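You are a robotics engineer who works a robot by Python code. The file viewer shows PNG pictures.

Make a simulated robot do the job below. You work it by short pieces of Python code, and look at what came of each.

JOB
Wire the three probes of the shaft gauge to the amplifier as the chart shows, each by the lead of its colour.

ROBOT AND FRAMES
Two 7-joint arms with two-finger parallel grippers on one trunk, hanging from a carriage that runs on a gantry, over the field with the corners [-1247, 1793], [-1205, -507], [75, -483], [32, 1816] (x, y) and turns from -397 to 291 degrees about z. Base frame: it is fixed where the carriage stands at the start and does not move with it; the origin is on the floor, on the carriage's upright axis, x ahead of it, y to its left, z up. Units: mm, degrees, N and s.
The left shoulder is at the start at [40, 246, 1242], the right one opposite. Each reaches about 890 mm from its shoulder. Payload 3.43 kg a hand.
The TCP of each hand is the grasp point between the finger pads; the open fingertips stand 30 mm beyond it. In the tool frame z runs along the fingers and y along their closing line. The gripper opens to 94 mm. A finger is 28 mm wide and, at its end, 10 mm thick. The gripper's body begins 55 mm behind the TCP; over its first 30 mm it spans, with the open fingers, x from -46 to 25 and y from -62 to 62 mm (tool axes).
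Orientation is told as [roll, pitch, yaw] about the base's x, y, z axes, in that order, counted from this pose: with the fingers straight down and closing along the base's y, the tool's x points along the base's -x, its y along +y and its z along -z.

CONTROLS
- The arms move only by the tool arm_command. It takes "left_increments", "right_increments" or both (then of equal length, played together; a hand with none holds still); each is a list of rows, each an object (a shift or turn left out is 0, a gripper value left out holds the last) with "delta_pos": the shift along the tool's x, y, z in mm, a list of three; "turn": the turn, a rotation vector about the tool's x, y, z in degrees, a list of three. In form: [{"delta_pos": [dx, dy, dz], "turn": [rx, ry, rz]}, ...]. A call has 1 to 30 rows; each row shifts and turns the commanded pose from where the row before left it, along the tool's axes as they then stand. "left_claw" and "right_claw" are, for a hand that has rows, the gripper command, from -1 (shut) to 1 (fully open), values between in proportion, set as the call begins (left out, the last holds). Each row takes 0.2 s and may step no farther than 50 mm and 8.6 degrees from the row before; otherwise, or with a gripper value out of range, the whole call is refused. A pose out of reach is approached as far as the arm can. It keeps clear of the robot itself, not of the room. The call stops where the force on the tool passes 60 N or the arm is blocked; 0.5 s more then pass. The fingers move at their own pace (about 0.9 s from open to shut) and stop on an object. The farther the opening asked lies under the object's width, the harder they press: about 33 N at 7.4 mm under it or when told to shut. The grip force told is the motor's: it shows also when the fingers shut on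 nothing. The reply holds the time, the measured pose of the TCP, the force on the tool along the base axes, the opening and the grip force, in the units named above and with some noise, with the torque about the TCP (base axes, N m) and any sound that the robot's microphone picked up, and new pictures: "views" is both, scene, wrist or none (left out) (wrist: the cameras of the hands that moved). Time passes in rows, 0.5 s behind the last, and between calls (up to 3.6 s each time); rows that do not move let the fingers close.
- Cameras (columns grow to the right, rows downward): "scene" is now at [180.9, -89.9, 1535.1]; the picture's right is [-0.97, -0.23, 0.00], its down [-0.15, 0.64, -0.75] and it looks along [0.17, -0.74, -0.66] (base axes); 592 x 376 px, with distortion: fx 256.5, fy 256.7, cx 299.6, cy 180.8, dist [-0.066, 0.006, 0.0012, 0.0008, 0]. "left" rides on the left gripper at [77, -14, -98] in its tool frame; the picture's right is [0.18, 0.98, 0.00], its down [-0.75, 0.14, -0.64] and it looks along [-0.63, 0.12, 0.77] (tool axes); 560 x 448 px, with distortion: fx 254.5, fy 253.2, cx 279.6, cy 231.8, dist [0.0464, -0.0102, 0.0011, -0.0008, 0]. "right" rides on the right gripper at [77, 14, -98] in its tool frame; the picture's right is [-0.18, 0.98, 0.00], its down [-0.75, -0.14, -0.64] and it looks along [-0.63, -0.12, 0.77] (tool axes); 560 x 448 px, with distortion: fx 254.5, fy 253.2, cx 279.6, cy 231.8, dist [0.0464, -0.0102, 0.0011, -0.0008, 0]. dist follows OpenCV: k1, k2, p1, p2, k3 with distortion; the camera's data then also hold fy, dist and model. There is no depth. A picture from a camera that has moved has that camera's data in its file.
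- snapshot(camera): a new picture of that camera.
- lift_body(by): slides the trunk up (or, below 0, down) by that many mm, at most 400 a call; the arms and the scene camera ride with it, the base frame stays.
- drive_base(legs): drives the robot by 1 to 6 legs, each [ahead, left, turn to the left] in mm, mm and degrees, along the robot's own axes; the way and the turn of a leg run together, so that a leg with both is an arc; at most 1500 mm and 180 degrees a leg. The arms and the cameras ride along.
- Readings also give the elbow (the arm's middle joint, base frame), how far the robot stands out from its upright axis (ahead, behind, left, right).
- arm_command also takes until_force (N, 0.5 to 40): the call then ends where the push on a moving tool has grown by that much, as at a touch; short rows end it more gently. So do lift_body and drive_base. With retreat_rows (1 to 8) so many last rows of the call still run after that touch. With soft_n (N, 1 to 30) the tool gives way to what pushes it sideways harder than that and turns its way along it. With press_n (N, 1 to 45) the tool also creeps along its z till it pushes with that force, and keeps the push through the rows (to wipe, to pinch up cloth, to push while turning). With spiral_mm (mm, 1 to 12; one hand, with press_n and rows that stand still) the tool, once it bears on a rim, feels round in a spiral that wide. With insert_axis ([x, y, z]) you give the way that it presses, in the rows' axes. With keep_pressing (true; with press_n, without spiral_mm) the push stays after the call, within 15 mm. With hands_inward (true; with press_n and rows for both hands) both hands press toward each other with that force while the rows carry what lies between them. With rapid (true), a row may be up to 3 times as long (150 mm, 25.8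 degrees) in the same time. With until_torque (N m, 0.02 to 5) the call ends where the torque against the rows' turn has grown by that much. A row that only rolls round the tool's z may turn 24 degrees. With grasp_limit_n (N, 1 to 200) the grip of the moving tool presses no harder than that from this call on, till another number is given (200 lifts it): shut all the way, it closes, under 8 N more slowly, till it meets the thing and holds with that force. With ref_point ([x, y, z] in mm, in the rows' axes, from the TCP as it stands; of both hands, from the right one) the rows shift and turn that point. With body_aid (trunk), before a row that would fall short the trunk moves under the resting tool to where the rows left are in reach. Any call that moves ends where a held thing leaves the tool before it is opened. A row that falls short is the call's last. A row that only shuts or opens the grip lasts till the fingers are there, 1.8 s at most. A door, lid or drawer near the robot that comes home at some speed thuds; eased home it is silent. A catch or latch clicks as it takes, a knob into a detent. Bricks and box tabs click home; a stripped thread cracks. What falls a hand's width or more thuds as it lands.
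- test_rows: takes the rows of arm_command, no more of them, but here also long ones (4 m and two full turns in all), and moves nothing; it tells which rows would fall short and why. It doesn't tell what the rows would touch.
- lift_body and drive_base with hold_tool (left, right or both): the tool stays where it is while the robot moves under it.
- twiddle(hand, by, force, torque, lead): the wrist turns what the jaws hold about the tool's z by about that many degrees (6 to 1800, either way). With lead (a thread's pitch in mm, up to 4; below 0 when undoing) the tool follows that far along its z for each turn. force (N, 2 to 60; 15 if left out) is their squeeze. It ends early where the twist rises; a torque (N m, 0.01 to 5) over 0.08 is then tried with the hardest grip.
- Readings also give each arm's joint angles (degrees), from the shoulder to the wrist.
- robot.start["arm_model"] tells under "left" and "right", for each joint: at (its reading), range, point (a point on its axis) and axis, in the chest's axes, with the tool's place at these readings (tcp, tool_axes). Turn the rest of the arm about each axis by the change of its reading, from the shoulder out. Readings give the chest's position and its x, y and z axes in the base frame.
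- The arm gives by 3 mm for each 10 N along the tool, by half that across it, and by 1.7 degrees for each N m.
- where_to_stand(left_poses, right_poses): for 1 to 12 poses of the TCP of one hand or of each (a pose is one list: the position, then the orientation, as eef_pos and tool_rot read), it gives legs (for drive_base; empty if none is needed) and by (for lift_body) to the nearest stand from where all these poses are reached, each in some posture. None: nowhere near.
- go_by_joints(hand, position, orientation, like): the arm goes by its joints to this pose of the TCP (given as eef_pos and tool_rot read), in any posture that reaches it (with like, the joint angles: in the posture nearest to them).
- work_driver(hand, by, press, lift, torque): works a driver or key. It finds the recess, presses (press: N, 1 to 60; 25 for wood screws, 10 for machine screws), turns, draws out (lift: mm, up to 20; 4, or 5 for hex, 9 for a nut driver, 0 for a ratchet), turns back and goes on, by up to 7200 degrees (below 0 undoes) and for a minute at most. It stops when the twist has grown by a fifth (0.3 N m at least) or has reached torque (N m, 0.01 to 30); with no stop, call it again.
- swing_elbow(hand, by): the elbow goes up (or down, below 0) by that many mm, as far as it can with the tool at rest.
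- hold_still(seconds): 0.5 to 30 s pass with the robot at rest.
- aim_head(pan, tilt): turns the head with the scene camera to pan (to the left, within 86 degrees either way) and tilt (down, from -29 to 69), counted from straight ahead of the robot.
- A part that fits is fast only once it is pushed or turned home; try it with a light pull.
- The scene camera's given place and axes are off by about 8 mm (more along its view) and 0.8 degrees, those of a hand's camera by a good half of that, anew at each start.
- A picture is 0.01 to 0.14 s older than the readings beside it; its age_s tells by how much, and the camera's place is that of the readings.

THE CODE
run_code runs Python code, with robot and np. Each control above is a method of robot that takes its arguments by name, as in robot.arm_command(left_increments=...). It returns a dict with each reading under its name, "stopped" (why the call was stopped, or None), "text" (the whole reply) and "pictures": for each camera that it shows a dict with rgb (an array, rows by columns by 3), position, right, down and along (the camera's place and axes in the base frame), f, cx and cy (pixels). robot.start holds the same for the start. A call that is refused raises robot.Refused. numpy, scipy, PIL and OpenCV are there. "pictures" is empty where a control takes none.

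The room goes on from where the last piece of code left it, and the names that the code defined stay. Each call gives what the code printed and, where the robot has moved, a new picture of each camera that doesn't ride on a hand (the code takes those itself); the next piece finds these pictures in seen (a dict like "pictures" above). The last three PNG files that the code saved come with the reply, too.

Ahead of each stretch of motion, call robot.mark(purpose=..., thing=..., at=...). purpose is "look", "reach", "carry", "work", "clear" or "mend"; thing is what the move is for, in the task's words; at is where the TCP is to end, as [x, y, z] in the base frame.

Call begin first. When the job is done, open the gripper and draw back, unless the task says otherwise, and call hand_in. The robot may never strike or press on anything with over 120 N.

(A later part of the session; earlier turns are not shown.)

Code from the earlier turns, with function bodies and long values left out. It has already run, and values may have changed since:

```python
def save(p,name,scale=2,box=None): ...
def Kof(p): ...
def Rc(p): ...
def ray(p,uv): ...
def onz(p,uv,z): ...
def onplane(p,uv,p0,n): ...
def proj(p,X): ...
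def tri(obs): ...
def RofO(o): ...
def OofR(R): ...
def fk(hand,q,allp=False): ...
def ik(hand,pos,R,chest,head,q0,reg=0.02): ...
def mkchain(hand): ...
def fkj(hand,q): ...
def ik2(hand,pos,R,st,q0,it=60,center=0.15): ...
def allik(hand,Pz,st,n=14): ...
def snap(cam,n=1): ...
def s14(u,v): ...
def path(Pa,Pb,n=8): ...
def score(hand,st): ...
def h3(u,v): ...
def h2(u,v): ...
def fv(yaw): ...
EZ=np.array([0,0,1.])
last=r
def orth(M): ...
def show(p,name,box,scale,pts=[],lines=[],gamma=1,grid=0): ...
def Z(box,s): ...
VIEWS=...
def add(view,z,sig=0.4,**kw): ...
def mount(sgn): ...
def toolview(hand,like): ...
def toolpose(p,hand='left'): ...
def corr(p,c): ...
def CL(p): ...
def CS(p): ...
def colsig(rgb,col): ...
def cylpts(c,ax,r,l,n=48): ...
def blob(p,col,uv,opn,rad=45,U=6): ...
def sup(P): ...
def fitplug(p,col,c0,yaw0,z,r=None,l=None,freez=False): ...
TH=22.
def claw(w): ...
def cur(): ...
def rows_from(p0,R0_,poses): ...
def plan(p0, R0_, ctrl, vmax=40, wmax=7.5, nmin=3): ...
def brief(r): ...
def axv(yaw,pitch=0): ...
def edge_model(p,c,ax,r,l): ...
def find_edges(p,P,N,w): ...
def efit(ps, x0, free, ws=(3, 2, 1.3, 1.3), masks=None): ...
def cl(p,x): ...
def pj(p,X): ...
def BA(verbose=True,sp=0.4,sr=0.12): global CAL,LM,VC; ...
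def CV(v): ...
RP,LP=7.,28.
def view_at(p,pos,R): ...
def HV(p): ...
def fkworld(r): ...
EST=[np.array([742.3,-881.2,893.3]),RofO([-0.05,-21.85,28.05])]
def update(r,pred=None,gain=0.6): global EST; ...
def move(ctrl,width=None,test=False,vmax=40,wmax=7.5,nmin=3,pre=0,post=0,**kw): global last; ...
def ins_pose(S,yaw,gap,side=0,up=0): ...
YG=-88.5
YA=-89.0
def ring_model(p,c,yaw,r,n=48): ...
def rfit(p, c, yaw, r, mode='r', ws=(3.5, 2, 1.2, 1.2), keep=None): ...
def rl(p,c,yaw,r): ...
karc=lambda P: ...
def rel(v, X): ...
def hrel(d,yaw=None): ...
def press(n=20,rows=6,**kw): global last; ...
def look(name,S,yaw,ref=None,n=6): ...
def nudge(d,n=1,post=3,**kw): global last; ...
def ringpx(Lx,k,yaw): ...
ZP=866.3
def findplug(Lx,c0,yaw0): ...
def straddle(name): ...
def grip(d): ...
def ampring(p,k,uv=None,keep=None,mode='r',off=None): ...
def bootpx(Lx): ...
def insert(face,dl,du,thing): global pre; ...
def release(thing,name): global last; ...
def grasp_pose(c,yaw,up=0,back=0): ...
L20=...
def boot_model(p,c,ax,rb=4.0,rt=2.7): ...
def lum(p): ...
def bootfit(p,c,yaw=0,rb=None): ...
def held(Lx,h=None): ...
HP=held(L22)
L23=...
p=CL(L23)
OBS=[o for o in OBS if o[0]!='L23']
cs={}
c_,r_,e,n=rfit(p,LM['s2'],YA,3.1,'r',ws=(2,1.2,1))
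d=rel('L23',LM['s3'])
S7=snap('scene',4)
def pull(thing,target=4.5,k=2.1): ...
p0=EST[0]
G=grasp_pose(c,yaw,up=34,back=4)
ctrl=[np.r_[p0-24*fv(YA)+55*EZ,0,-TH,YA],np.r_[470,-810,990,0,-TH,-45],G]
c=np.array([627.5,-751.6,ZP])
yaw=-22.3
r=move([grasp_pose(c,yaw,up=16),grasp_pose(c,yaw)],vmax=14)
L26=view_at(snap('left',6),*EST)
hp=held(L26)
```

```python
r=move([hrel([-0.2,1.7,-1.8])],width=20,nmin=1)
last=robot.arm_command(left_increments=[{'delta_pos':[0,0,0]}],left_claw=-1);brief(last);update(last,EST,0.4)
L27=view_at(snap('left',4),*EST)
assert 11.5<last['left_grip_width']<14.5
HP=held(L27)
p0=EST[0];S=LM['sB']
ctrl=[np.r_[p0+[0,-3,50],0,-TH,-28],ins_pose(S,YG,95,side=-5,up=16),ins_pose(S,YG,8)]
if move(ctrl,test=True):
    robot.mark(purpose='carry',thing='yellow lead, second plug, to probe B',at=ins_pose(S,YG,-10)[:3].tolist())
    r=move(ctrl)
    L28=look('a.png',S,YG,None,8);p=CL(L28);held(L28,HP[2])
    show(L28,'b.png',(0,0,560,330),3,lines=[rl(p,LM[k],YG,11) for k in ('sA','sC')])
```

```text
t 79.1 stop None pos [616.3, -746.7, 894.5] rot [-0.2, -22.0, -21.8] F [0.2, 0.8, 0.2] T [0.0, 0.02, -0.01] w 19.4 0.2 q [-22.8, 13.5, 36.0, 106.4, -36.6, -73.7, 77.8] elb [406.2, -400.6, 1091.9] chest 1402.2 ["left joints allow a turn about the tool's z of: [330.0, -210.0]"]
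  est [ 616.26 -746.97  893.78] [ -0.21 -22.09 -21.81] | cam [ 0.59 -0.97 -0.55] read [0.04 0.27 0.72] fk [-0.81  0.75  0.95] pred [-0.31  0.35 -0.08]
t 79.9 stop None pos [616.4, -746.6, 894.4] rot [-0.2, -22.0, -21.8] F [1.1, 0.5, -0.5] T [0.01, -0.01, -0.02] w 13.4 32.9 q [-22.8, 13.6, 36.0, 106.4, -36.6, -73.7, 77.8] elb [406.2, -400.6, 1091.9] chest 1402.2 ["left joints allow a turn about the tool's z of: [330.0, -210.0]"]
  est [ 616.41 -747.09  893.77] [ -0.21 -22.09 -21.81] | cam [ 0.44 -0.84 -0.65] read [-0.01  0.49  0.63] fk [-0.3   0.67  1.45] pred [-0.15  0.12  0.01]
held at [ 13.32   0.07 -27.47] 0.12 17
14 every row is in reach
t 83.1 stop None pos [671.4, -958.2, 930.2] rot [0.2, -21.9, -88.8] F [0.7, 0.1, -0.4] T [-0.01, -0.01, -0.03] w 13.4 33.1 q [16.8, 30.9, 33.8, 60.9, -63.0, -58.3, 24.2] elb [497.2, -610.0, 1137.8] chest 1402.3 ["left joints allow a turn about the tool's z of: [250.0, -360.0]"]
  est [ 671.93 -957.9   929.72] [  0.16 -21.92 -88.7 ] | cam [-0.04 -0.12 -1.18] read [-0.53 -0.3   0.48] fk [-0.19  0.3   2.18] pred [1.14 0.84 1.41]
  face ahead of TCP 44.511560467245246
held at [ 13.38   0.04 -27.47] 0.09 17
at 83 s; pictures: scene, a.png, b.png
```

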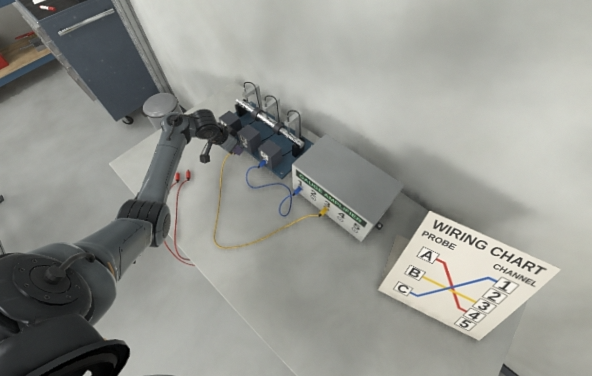

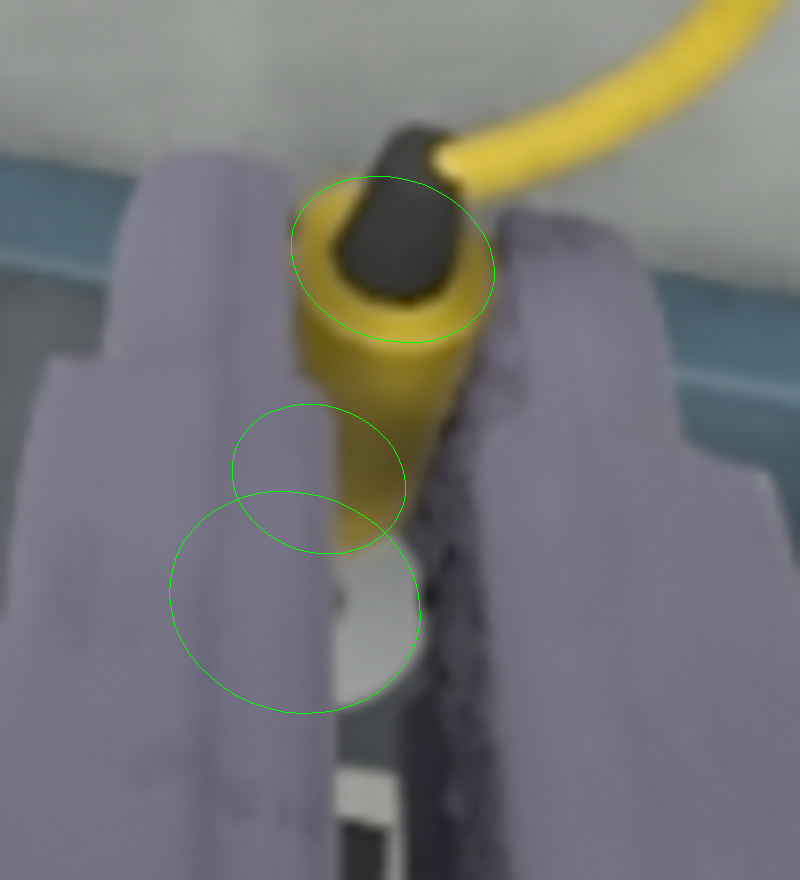

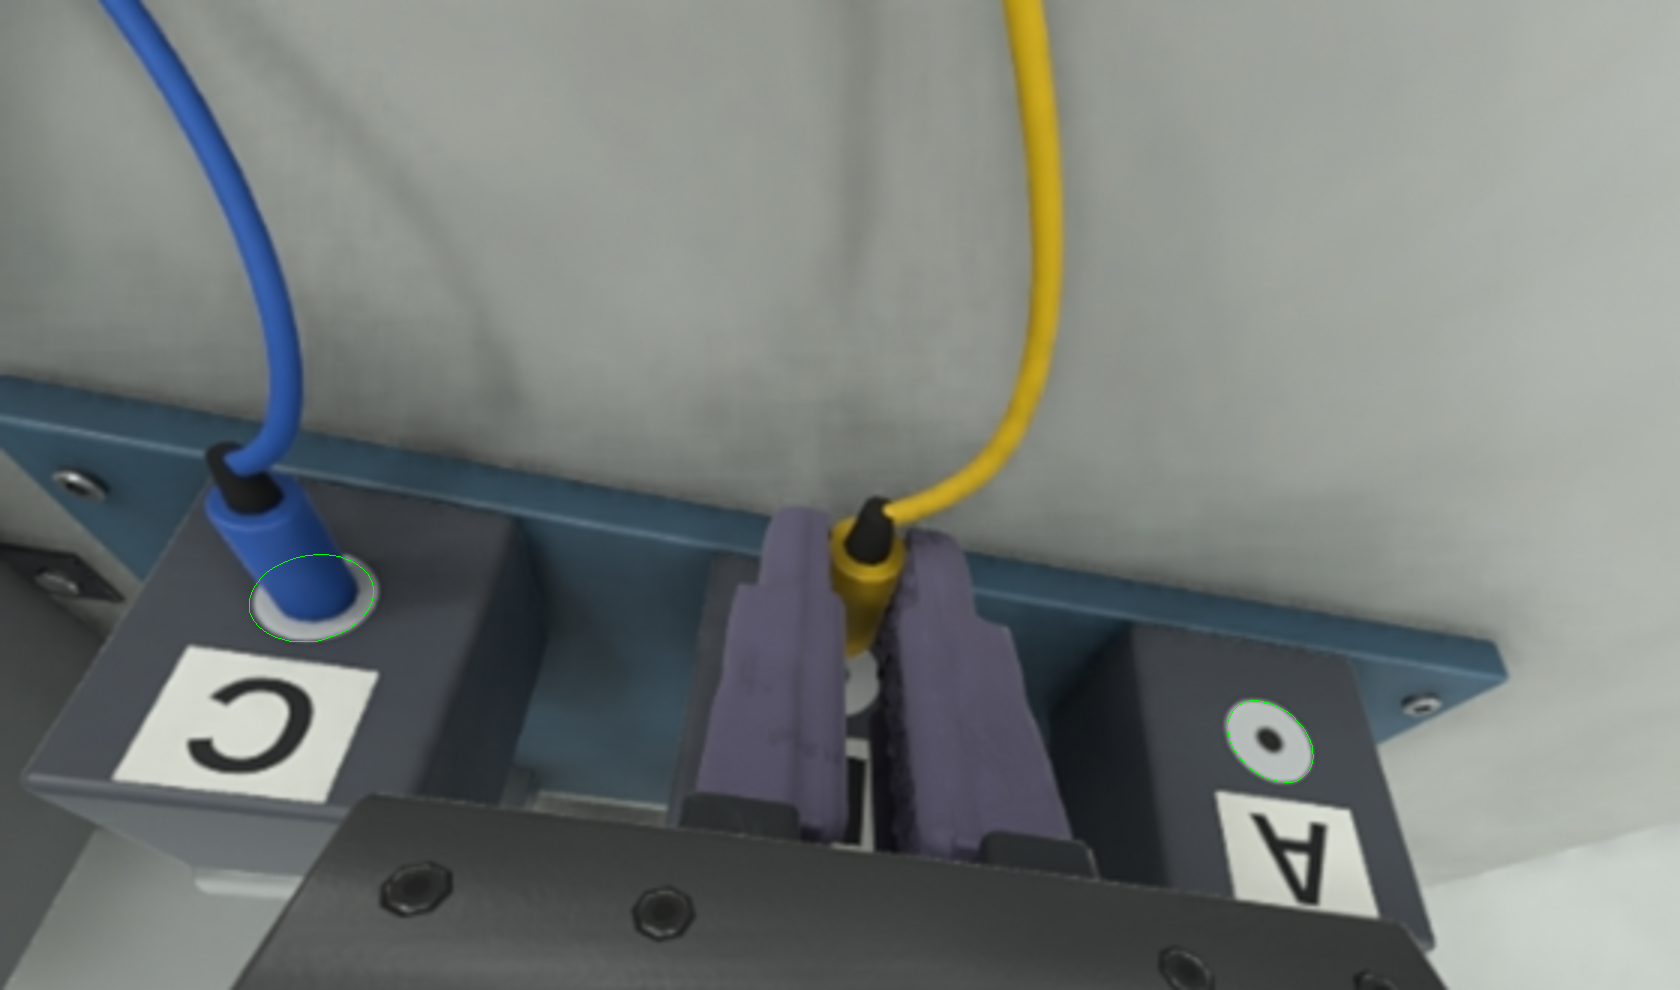

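```python
L28=view_at(snap('left',8),*EST)
p=CL(L28);VIEWS['L28']=(L28,'left');OBS=[o for o in OBS if o[0]!='L28']
c_,r_,e,n=rfit(p,LM['sA'],YG,11.05,'r');print('A',c_,r_,e,n);OBS.append(('L28','sA',pj(p,c_)[0],0.2))
c_,r_,e,n=rfit(p,LM['sC']+[0.7,0,0],YG,11.05,'n',ws=(1.5,1.2,1),keep=lambda P:(P[:,1]>200)|(P[:,0]>121));print('C',c_,r_,e,n);OBS.append(('L28','sC',pj(p,c_)[0],0.3))
c_,r_,e,n=rfit(p,LM['sB'],YG,11.05,'n',ws=(2,1.2,1),keep=lambda P:(P[:,0]>283)&(P[:,1]>217.5));print('B',c_,r_,e,n);OBS.append(('L28','sB',pj(p,c_)[0],0.3))
add('L28',Z((0,0),3),sig=0.7,baseTL=(1508,678))
s=BA(verbose=('sA','sB','sC','s4'),sp=0.6)
d=rel('L28',LM['sB']);print('socket in hand frame',d)
assert abs(d[1])<3 and abs(d[2]-HP[2])<2.5
r=insert(d[0],d[1]-HP[1],d[2]-HP[2],'yellow plug into the socket of probe B')
if 'snap' in r['text']: r=pull('light pull on the yellow plug in probe B')
L29=look('a.png',LM['sB'],YG)
S8=snap('scene',4);show(S8,'b.png',(150,110,380,290),6,pts=proj(CS(S8),[LM[k] for k in ('r1','r2')]))
```

```text
A [ 783.83 -999.73  903.68] 11.09140429876192 0.09853006878842464 48
C [  565.36 -1004.85   903.09] 11.05 0.10822978459709831 29
B [  674.77 -1002.36   903.46] 11.05 0.3328067401946585 14
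rms 0.5076528865549306 max 2.430184988722394 pad half 13.691167341992248
{'scene': array([ 3.44,  3.06, 14.72, -0.87,  0.36, -0.81]), 'left': array([-4.  , -0.61,  0.27, -0.25,  0.39, -0.33]), 'right': array([-0.47,  2.66,  0.32, -0.3 , -0.01,  0.3 ])} [0.36 0.43 0.46 0.15 0.11 0.08]
s4 [  228.7  -1011.06   903.55] [0.52 0.8  0.58]
sA [  784.45 -1000.04   903.52] [0.78 0.57 0.54]
sB [  674.55 -1002.54   903.51] [0.52 0.55 0.54]
sC [  564.71 -1004.88   903.49] [0.46 0.62 0.54]
L17 [ 0.47 -0.   -0.48  0.02  0.03 -0.05]
L23 [ 0.1  -0.1   0.34 -0.01  0.04 -0.  ]
L28 [-0.18  0.12 -0.65 -0.01  0.   -0.06]
socket in hand frame [ 45.18   1.73 -26.61]
t 85.1 stop None pos [673.6, -969.1, 930.4] rot [0.3, -21.8, -88.7] F [0.4, 6.5, 5.2] T [-0.04, -0.01, 0.02] w 13.4 33.1 q [18.9, 31.4, 32.1, 58.3, -61.0, -58.2, 22.9] elb [500.2, -617.8, 1144.2] chest 1402.0 ["left joints allow a turn about the tool's z of: [250.0, -360.0]"]
  est [ 673.73 -970.46  930.32] [  0.19 -21.86 -88.67] | cam [-0.22  1.17 -0.6 ] read [-0.13  1.36  0.08] fk [-0.44  2.22  1.45] pred [ 0.17 -1.27  0.26]
  pin depth 4.73082337575166
t 86.4 stop None pos [673.2, -976.5, 932.7] rot [0.2, -21.4, -88.7] F [-1.6, 8.8, 3.5] T [0.13, -0.02, -0.05] w 13.4 32.9 q [20.4, 31.8, 30.9, 56.4, -59.9, -58.3, 22.2] elb [502.2, -625.8, 1149.6] chest 1401.9 ["left joints allow a turn about the tool's z of: [250.0, -360.0]", 'heard: snap']
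  est [ 673.36 -975.92  931.96] [  0.22 -21.43 -88.7 ] | cam [ 0.16  0.58 -0.74] read [-0.16 -0.58  0.74] fk [ 0.38  1.37 -0.57] pred None
  pin depth 10.182270026521078
t 87.6 stop None pos [672.8, -976.2, 932.4] rot [0.4, -22.1, -88.5] F [4.6, -5.4, -3.9] T [-0.03, -0.15, 0.15] w 13.4 32.8 q [19.2, 31.5, 31.2, 57.8, -59.6, -57.7, 22.5] elb [499.4, -620.8, 1145.8] chest 1400.8 ["left joints allow a turn about the tool's z of: [250.0, -360.0]"]
  mean F [4.28, -5.49, -2.87] chest [63.2, -465.2, 1400.8]
  est [ 672.97 -976.21  930.97] [  0.38 -22.15 -88.45] | cam [ 0.17 -0.01 -1.43] read [-0.17  0.01  1.43] fk [ 0.5   1.98 -0.8 ] pred None
  moved [-0.39 -0.3  -0.99]
  face ahead of TCP 26.352846795430253
at 88 s; pictures: scene, a.png, b.png
```

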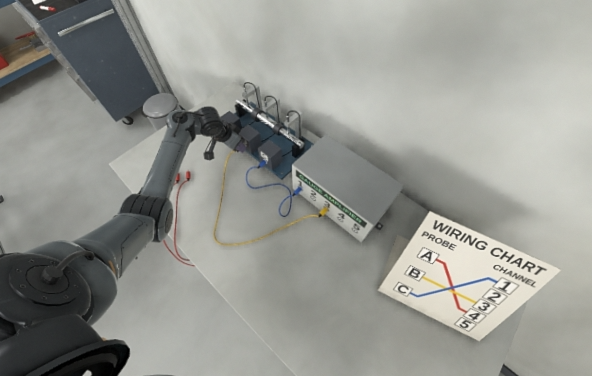

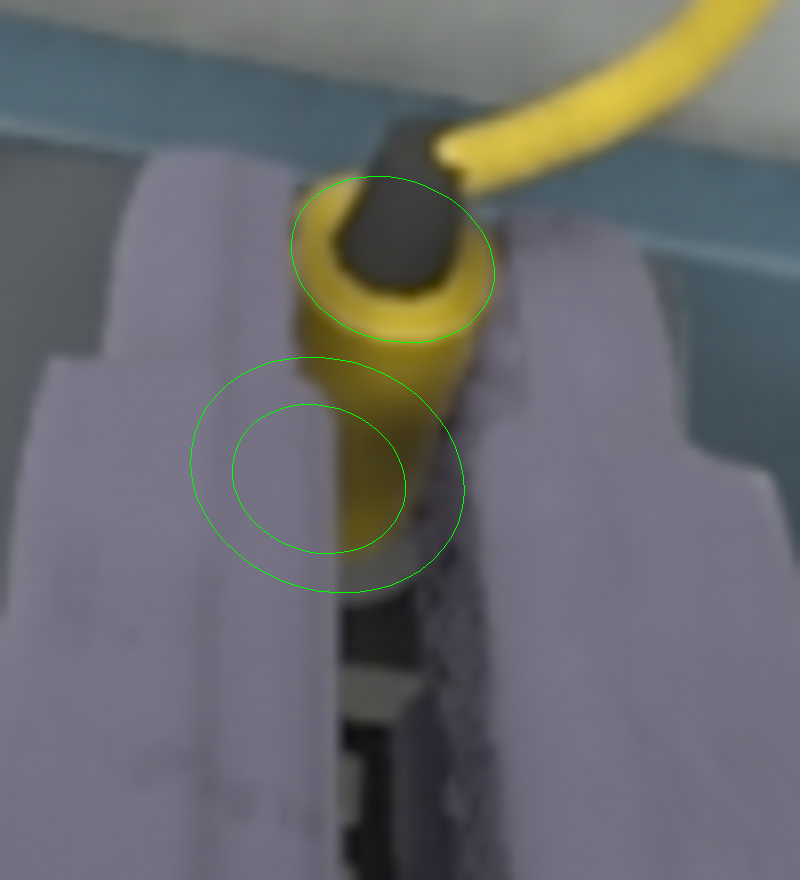

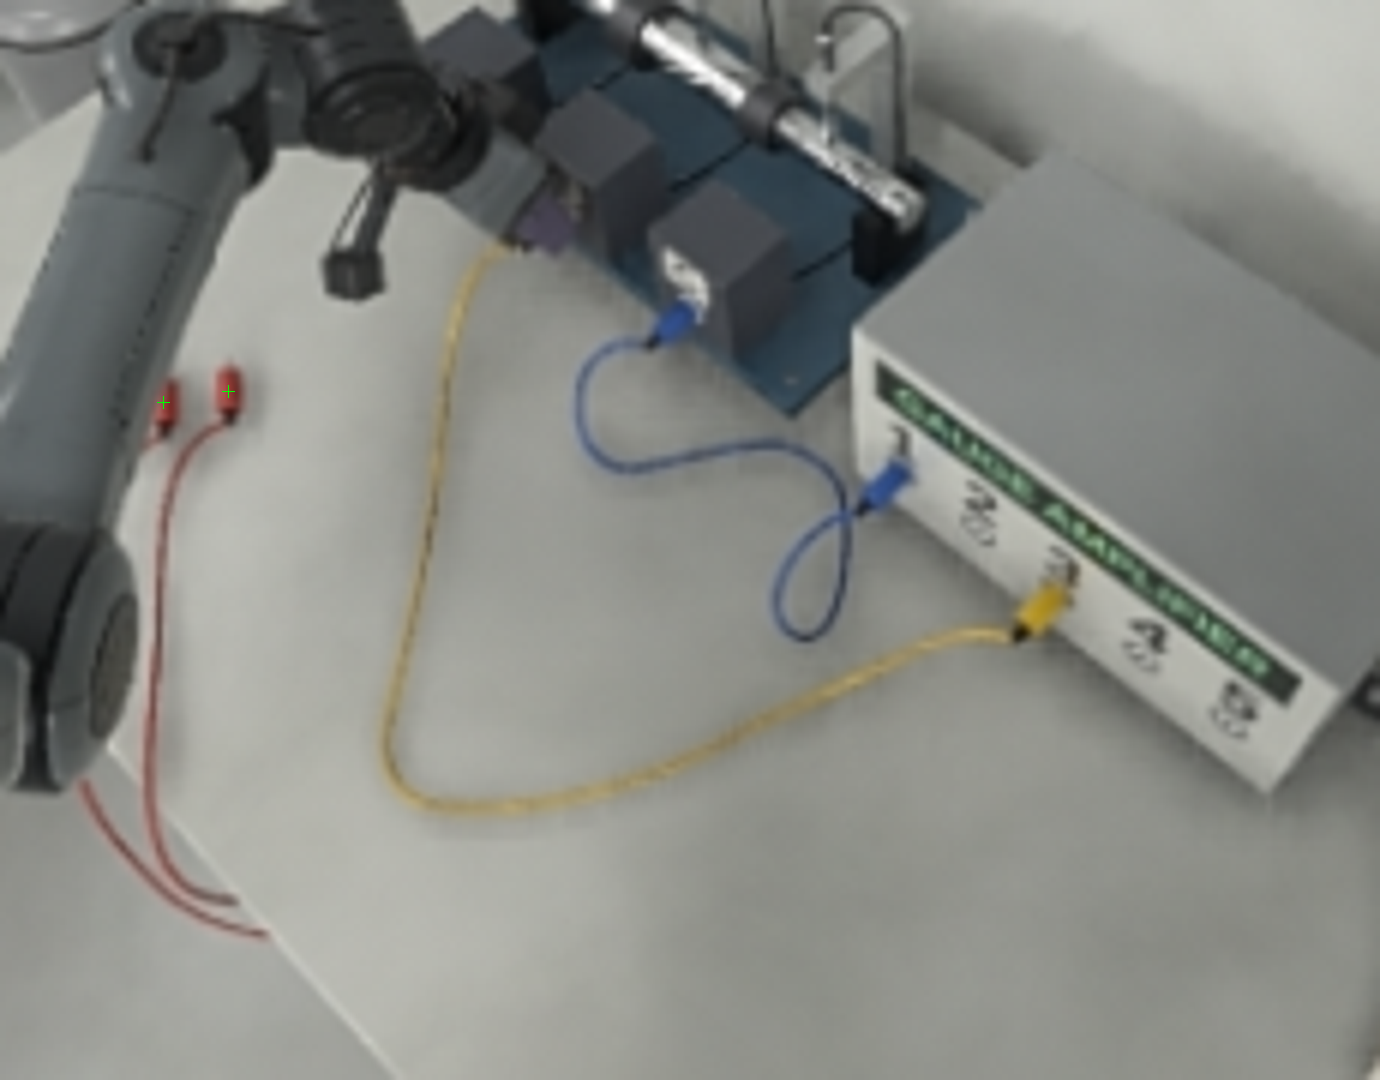

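```python
q0=CV('S0')
on=[onz(q0,h3(*u),862) for u in [(577,530),(570,560),(592,600),(607,628)]]
hang=[onplane(q0,h3(*u),[0,-592,0],np.array([0,1.,0])) for u in [(620,675),(640,740),(680,770),(716,745),(700,710),(678,670)]]
on2=[onz(q0,h3(*u),862) for u in [(664,636),(635,598),(598,550),(602,517)]]
pp=np.array(on+hang+on2);print(pp.round(0),np.linalg.norm(np.diff(pp,axis=0),axis=1).sum())
print(LM['r2'],LM['r1'])
c=np.array([749.7,-783.2,ZP]);yaw=-33.7
p0=EST[0];G=grasp_pose(c,yaw,up=34,back=4)
ctrl=[np.r_[p0-24*fv(YG)+55*EZ,0,-TH,YG],np.r_[700,-830,985,0,-TH,-50],G]
if move(ctrl,test=True):
    La=release('yellow plug in probe B','a.png')
    robot.mark(purpose='reach',thing='first plug of the red lead',at=grasp_pose(c,yaw)[:3].tolist())
    r=move(ctrl)
    L30=view_at(snap('left',6),*EST);x=findplug(L30,c,yaw);cb=bootfit(CL(L30),x[:3],yaw,rb=4.2);print(cb)
    show(L30,'b.png',(150,60,450,260),5,lines=cl(CL(L30),x))
```

```text
[[ 760. -741.  862.]
 [ 737. -687.  862.]
 [ 674. -631.  862.]
 [ 634. -595.  862.]
 [ 637. -592.  779.]
 [ 643. -592.  638.]
 [ 595. -592.  583.]
 [ 528. -592.  670.]
 [ 537. -592.  742.]
 [ 552. -592.  815.]
 [ 564. -600.  862.]
 [ 625. -647.  862.]
 [ 712. -712.  862.]
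 [ 741. -773.  862.]] 1052.5739812998982
[ 749.9  -783.29  866.31] [ 772.18 -751.1   866.22]
13 every row is in reach
t 89.3 stop None pos [672.9, -974.6, 931.3] rot [0.6, -22.4, -88.4] F [-0.9, 0.3, -0.7] T [0.0, -0.03, -0.01] w 27.4 0.1 q [19.1, 31.5, 31.1, 57.9, -59.3, -57.5, 22.4] elb [500.4, -620.2, 1145.4] chest 1400.5 ["left joints allow a turn about the tool's z of: [250.0, -360.0]"]
  est [ 673.04 -975.59  930.77] [  0.47 -22.27 -88.43] | cam [ 0.28  0.27 -0.93] read [-0.14  0.99  0.53] fk [ 0.34  0.35 -1.63] pred [-0.07 -0.63  0.2 ]
t 92.2 stop None pos [736.1, -771.2, 928.5] rot [0.1, -21.2, -34.2] F [-0.1, -0.6, 0.0] T [0.0, 0.0, 0.02] w 27.4 0.1 q [-4.1, 17.4, 56.5, 88.9, -51.5, -73.7, 53.3] elb [436.8, -497.2, 1088.5] chest 1400.9 ["left joints allow a turn about the tool's z of: [310.0, -330.0]"]
  est [ 736.07 -772.39  928.36] [  0.05 -21.38 -34.11] | cam [ 0.72 -0.83  0.39] read [0.03 1.19 0.14] fk [-0.41  0.55 -1.  ] pred [-1.51 -0.71 -1.06]
plug on bench [ 749.59 -784.3   866.3   -33.42] 0.45 33
  free height [ 748.69 -783.87  867.14  -33.33] 0.42 33
(array([ 749.21, -784.05,  866.3 ]), np.float64(4.2), np.float64(0.06), 17)
at 92 s; pictures: scene, a.png, b.png
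```

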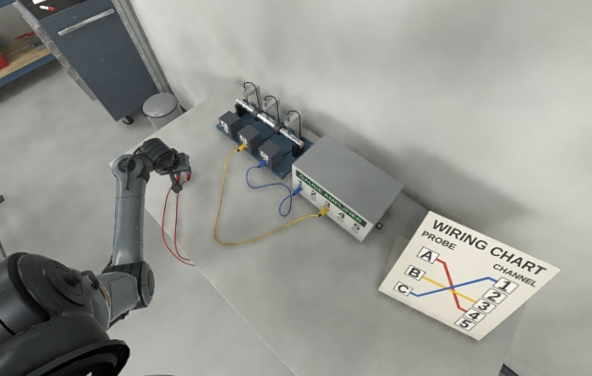

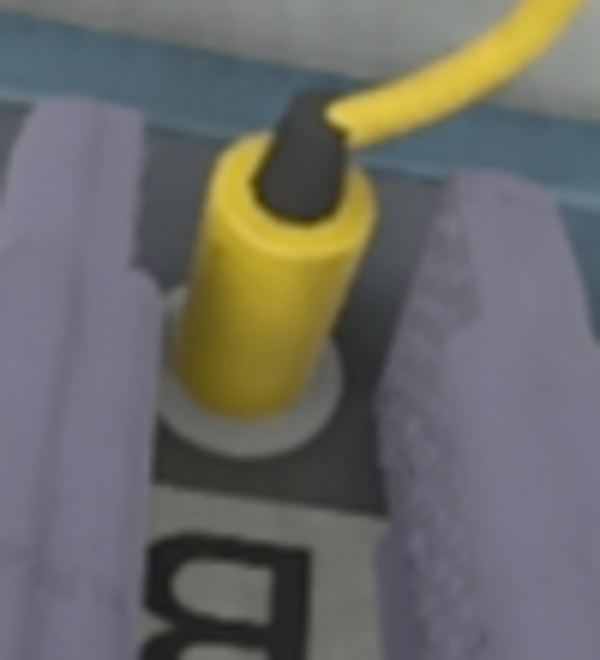

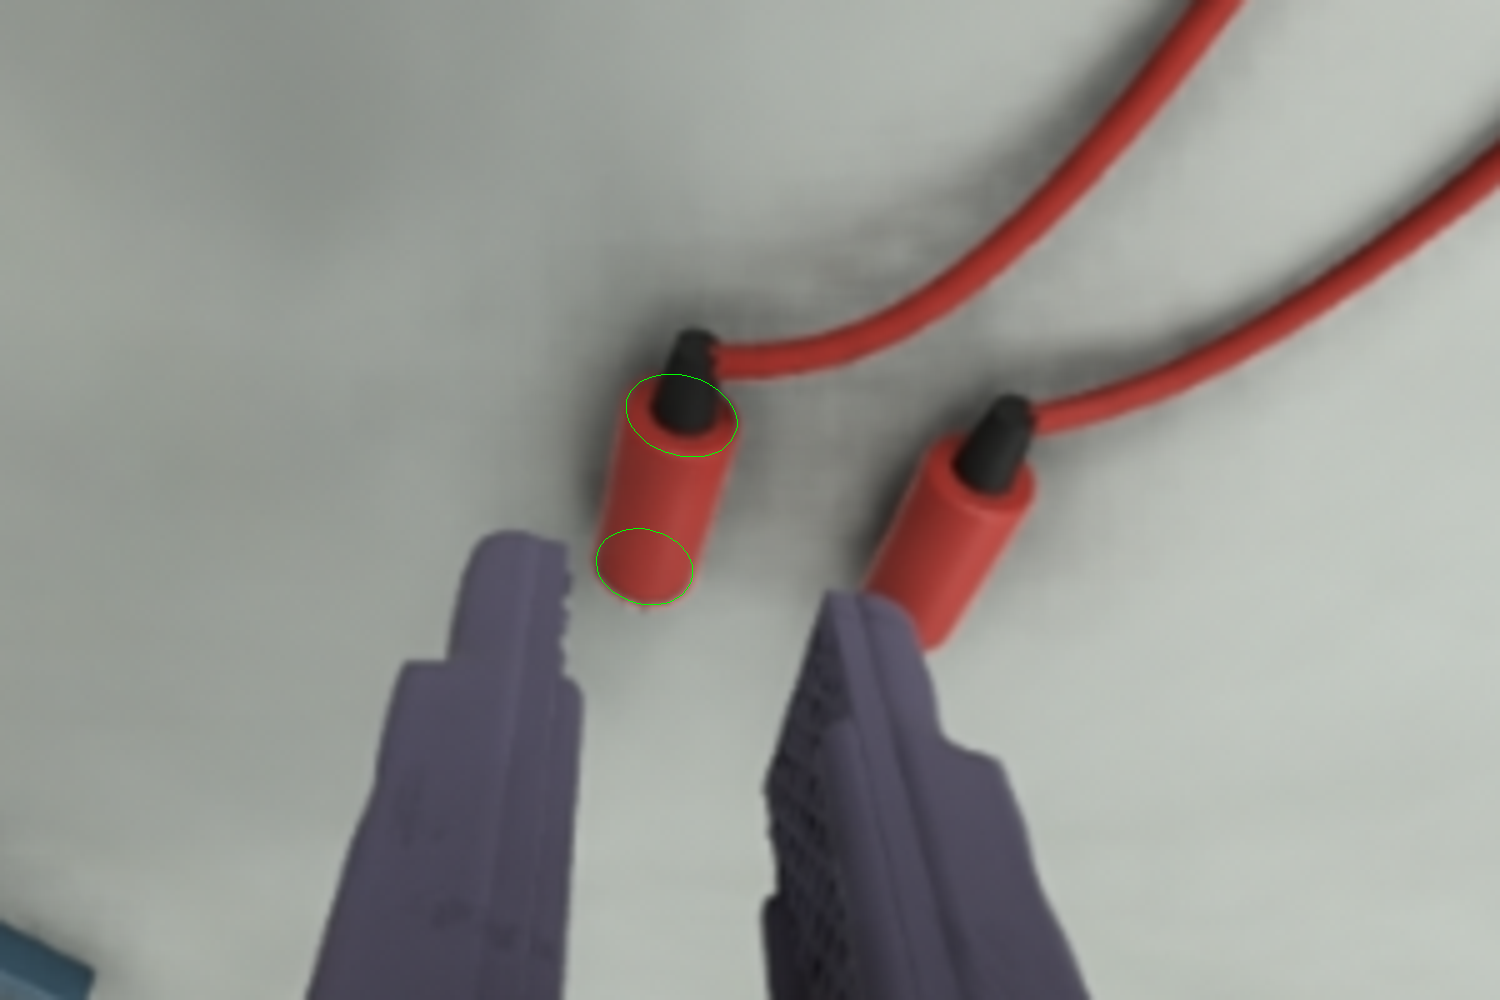

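```python
print(findplug(L30,LM['r1'],-33.5),bootfit(CL(L30),LM['r1'],-33.5,rb=4.2))
c=np.array([749.2,-783.9,ZP]);yaw=-33.5
r=move([grasp_pose(c,yaw,up=16),grasp_pose(c,yaw)],vmax=14)
L31=view_at(snap('left',6),*EST);hp=held(L31)
show(L31,'a.png',(220,130,350,250),7,lines=cl(HV(L31),np.r_[hp,0,0,RP,LP]),gamma=0.8)
```

```text
plug on bench [ 771.3  -752.04  866.3   -32.05] 0.59 29
  free height [ 766.28 -751.14  870.83  -32.27] 0.49 31
[ 771.3  -752.04  866.3   -32.05    0.      7.     28.  ] (array([ 771.45, -751.78,  866.22]), np.float64(4.2), np.float64(0.13), 17)
t 93.6 stop None pos [737.9, -775.0, 893.5] rot [-0.2, -22.1, -33.7] F [-0.8, 0.7, 0.9] T [0.01, 0.0, 0.03] w 27.4 0.0 q [-8.4, 20.0, 49.3, 84.4, -41.4, -65.8, 52.3] elb [448.7, -477.5, 1093.2] chest 1400.9 ["left joints allow a turn about the tool's z of: [310.0, -320.0]"]
  est [ 737.47 -775.61  893.12] [ -0.11 -22.08 -33.59] | cam [-0.22  0.28 -0.75] read [0.43 0.61 0.38] fk [ 0.57 -1.05 -0.99] pred [-0.11 -0.45  0.18]
held at [ 13.65   0.3  -26.82] 0.12 17
at 94 s; pictures: scene, a.png
```

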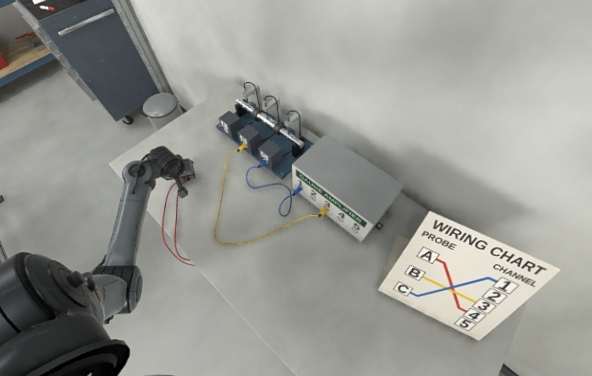

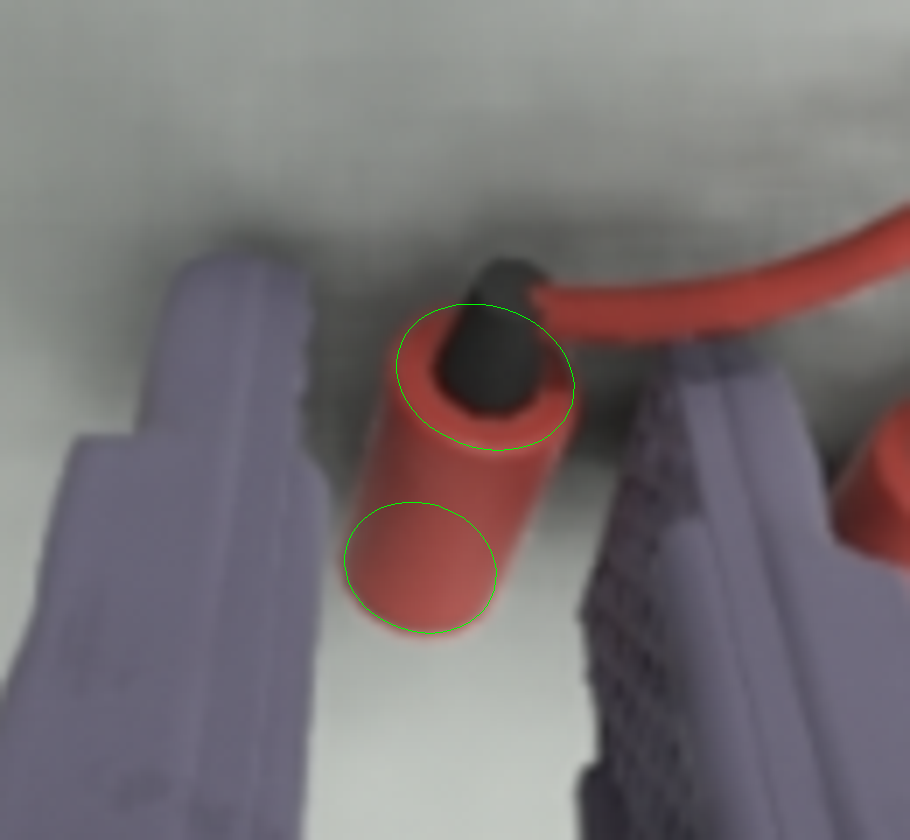

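```python
def shut():
    global last
    last=robot.arm_command(left_increments=[{'delta_pos':[0,0,0]}],left_claw=-1);brief(last);update(last,EST,0.4)
    assert 11.5<last['left_grip_width']<14.5
    return view_at(snap('left',4),*EST)
L32=shut();HP=held(L32)
p0=EST[0];S=LM['s4']
ctrl=[np.r_[p0+[-3,0,60],0,-TH,-36],np.r_[450,-785,985,0,-TH,-70],ins_pose(S,YA,120,side=0,up=20),ins_pose(S,YA,9)]
if move(ctrl,test=True):
    robot.mark(purpose='carry',thing='red lead, first plug, to channel 4',at=ins_pose(S,YA,-10)[:3].tolist())
    r=move(ctrl)
    L33=look('a.png',S,YA,None,8);p=CL(L33);held(L33,HP[2])
    show(L33,'b.png',(0,0,560,330),3,lines=[rl(p,LM[k],YA,11) for k in ('s2','s5')])
```

```text
t 94.4 stop None pos [737.7, -774.5, 893.4] rot [0.0, -22.1, -33.7] F [1.1, 1.4, 2.6] T [0.08, -0.07, 0.02] w 13.4 33.4 q [-8.7, 19.9, 49.2, 84.7, -41.2, -65.9, 52.3] elb [445.9, -477.2, 1091.9] chest 1400.9 ["left joints allow a turn about the tool's z of: [310.0, -320.0]"]
  est [ 737.47 -775.4   892.76] [ -0.06 -22.11 -33.65] | cam [-0.24 -0.26 -1.71] read [0.23 0.9  0.64] fk [ 0.4   0.42 -0.74] pred [ 0.   -0.21  0.36]
held at [ 13.66   0.1  -26.46] 0.13 17
21 every row is in reach
t 100.4 stop None pos [228.5, -964.2, 930.9] rot [-0.2, -21.9, -88.9] F [0.3, 1.0, -0.6] T [0.02, 0.04, -0.03] w 13.1 33.3 q [2.7, 3.2, -19.0, 100.0, 20.2, -80.3, -0.2] elb [317.8, -550.4, 1062.9] chest 1400.7 ["left joints allow a turn about the tool's z of: [340.0, -90.0]"]
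  est [ 228.56 -964.93  930.57] [ -0.16 -21.96 -88.91] | cam [ 0.44 -0.99 -0.05] read [-0.06  0.73  0.33] fk [-0.26 -0.75 -1.14] pred [-0.77  0.52 -0.56]
  face ahead of TCP 46.12257289962057
held at [ 13.99   0.01 -26.46] 0.14 17
at 100 s; pictures: scene, a.png, b.png
```

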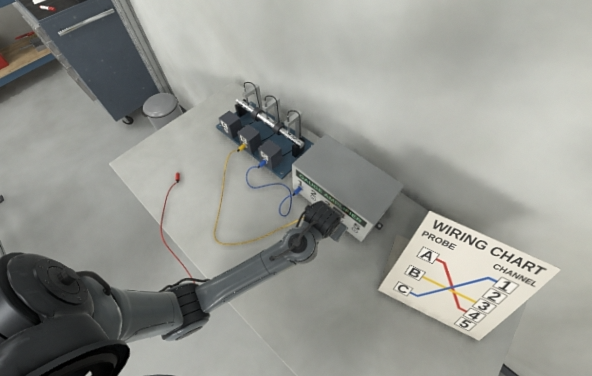

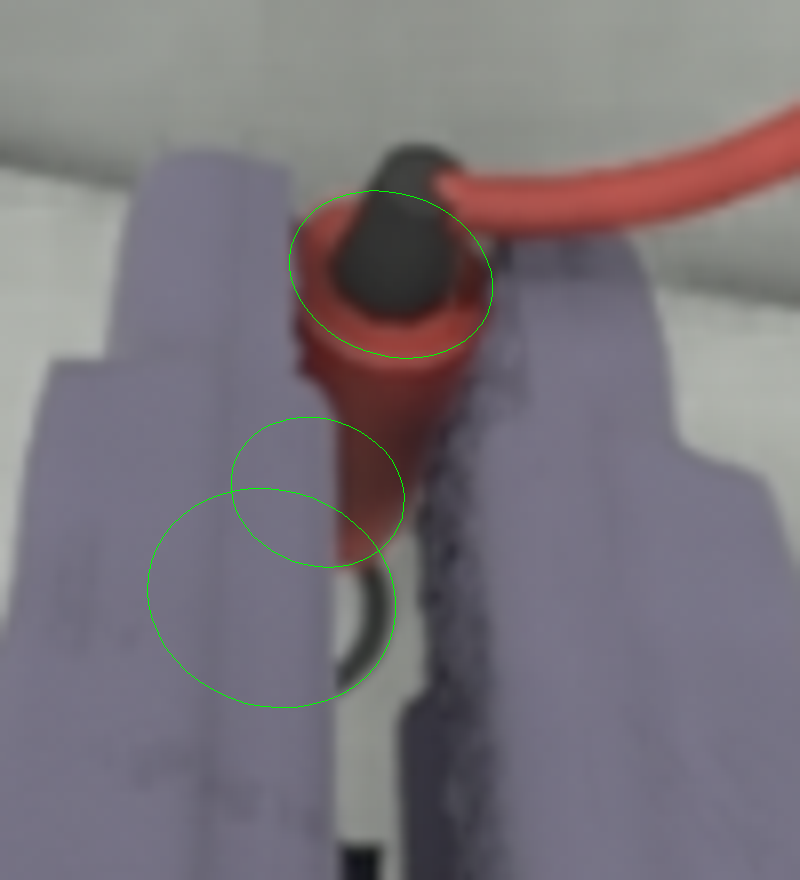

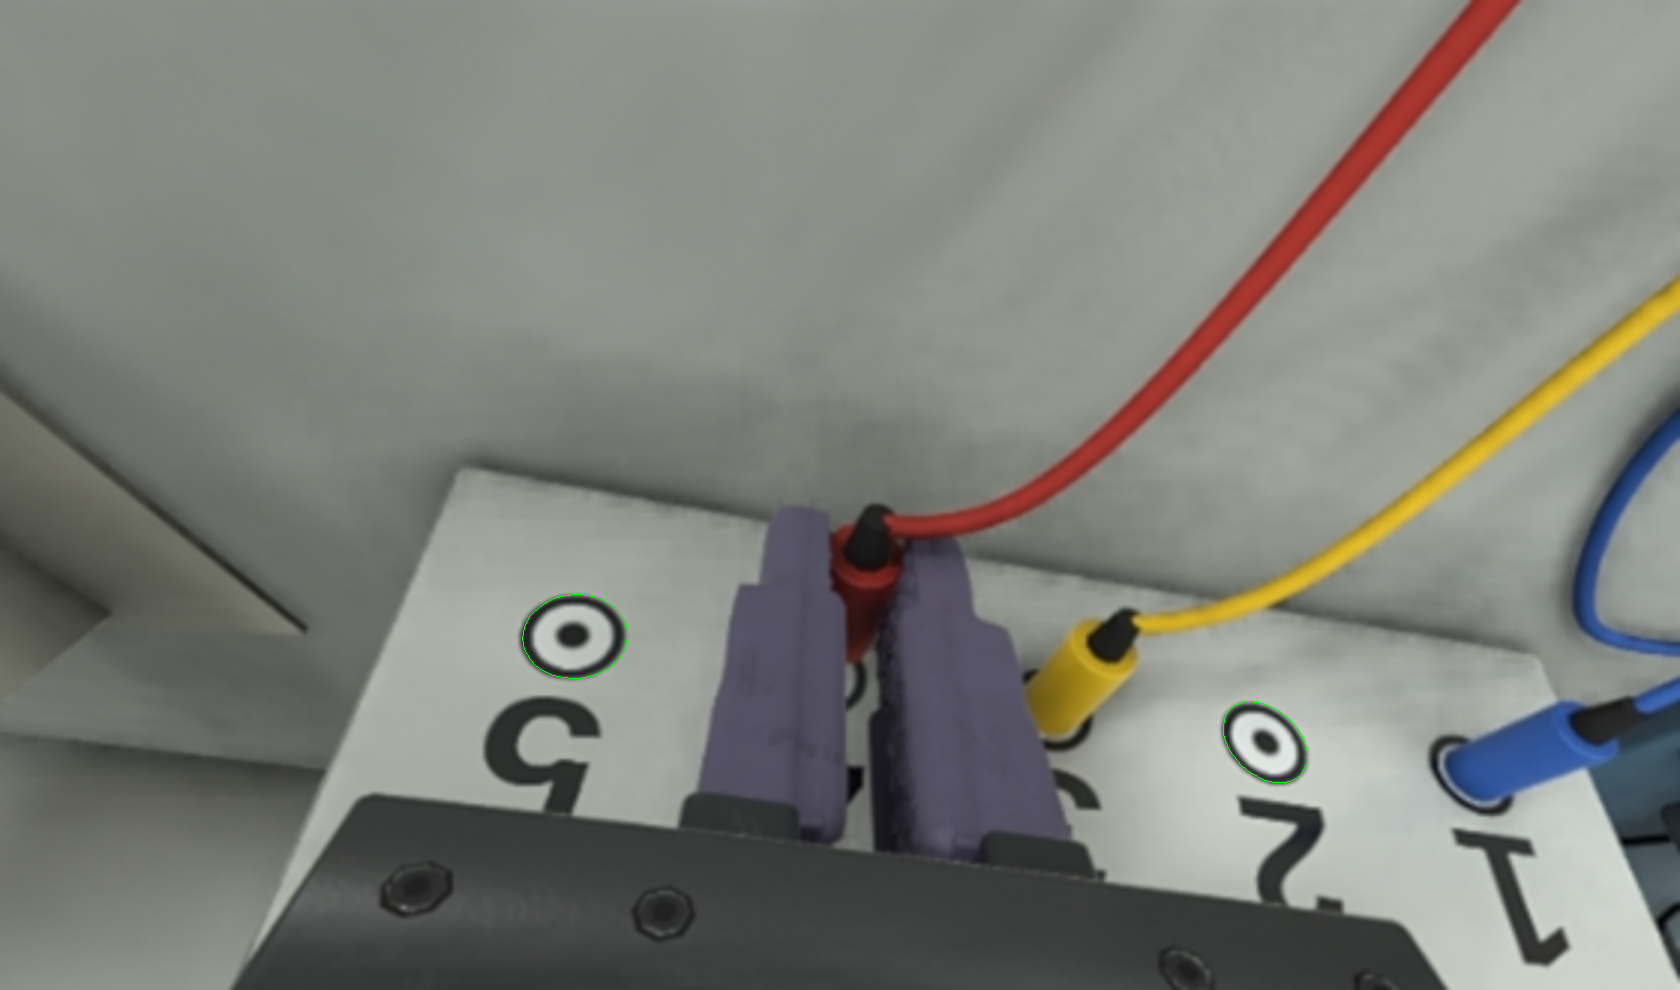

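```python
L33=view_at(snap('left',8),*EST)
p=CL(L33);VIEWS['L33']=(L33,'left');OBS=[o for o in OBS if o[0]!='L33']
for k in ('s2','s5'):
    c_,r_,e,n=ampring(p,k);print(k,c_,r_,e,n);OBS.append(('L33',k,pj(p,c_)[0],0.2))
s=BA(verbose=('sA','s4'),sp=0.6)
HP=held(L33,-26.3)
d=rel('L33',LM['s4']);print('socket in hand frame',d)
assert abs(d[1])<2.5 and abs(d[2]-HP[2])<2.5
r=insert(d[0],d[1]-HP[1],d[2]-HP[2]+0.3,'red plug into channel 4')
if 'snap' in r['text']: r=pull('light pull on the red plug in channel 4')
L34=look('a.png',LM['s4'],YA)
S9=snap('scene',4);show(S9,'b.png',(140,130,380,310),6,pts=proj(CS(S9),[LM['r1']]))
```

```text
s2 [  340.1  -1008.94   904.05] 10.887310702146575 0.07758855969421918 48
s5 [  172.45 -1012.12   903.85] 10.851677311606077 0.09430103140412559 48
rms 0.5035379487464635 max 2.4241845453432616 pad half 13.693675718039026
{'scene': array([ 3.28,  3.09, 14.4 , -0.87,  0.38, -0.81]), 'left': array([-3.96, -0.6 ,  0.25, -0.25,  0.37, -0.35]), 'right': array([-0.42,  2.67,  0.19, -0.3 , -0.01,  0.3 ])} [0.34 0.43 0.46 0.14 0.1  0.08]
s4 [  228.54 -1011.07   903.65] [0.45 0.74 0.54]
sA [  784.42 -1000.04   903.53] [0.78 0.57 0.53]
L23 [ 0.04 -0.05  0.16 -0.01  0.02  0.  ]
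L28 [-0.2   0.13 -0.62 -0.02  0.   -0.05]
L33 [ 0.22 -0.14  0.25  0.02  0.02 -0.03]
held at [ 13.79  -0.04 -26.3 ] 0.13 17
socket in hand frame [ 46.07  -1.05 -26.57]
t 102.2 stop None pos [228.1, -977.5, 931.6] rot [-0.2, -21.8, -88.9] F [0.9, 5.9, 2.7] T [0.05, -0.03, 0.04] w 13.1 32.9 q [4.8, 2.5, -18.5, 97.7, 19.8, -80.3, -0.3] elb [315.3, -564.8, 1067.8] chest 1400.8 ["left joints allow a turn about the tool's z of: [340.0, -80.0]"]
  est [ 227.86 -978.12  930.82] [ -0.16 -21.87 -88.87] | cam [-0.15  1.6  -0.33] read [0.24 0.62 0.78] fk [ 1.    1.77 -0.1 ] pred [-0.05 -1.11 -0.22]
  pin depth 4.891762930154783
t 103.6 stop None pos [228.5, -982.7, 931.2] rot [-0.1, -21.3, -88.8] F [1.0, 9.3, 3.8] T [0.13, -0.01, 0.04] w 13.1 33.4 q [5.9, 1.9, -18.0, 96.3, 19.4, -80.4, -0.5] elb [310.2, -569.3, 1065.7] chest 1400.7 ["left joints allow a turn about the tool's z of: [340.0, -70.0]", 'heard: snap']
  est [ 227.69 -983.07  931.07] [ -0.11 -21.38 -88.85] | cam [-0.81 -0.37 -0.13] read [0.81 0.37 0.13] fk [ 0.46  0.74 -0.91] pred None
  pin depth 9.832226796820084
t 104.9 stop None pos [228.4, -982.4, 930.8] rot [-0.1, -22.1, -88.7] F [1.1, -3.1, -2.2] T [-0.04, -0.05, 0.06] w 13.1 32.5 q [5.4, 2.2, -18.4, 96.8, 19.7, -79.7, -0.2] elb [312.9, -565.8, 1067.1] chest 1401.8 ["left joints allow a turn about the tool's z of: [340.0, -80.0]"]
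  mean F [1.54, -2.8, -1.76] chest [63.9, -465.7, 1401.8]
  est [ 227.92 -983.28  929.82] [ -0.08 -22.15 -88.68] | cam [-0.48 -0.88 -0.98] read [0.48 0.88 0.98] fk [ 0.39 -0.46  2.03] pred None
t 105.6 stop None pos [228.4, -982.3, 930.8] rot [-0.1, -22.2, -88.8] F [0.1, -4.2, -1.3] T [-0.05, -0.03, 0.02] w 13.1 32.9 q [5.2, 2.2, -18.3, 96.9, 19.6, -79.6, -0.3] elb [314.1, -562.8, 1062.7] chest 1401.8 ["left joints allow a turn about the tool's z of: [340.0, -80.0]"]
  mean F [0.72, -3.94, -2.05] chest [63.7, -465.8, 1401.8]
  est [ 227.98 -983.24  929.79] [ -0.1  -22.24 -88.76] | cam [-0.42 -0.94 -1.01] read [0.42 0.94 1.01] fk [0.53 0.29 1.33] pred None
  moved [ 0.28 -0.17 -1.28]
  face ahead of TCP 27.835461409355744
at 106 s; pictures: scene, a.png, b.png
```

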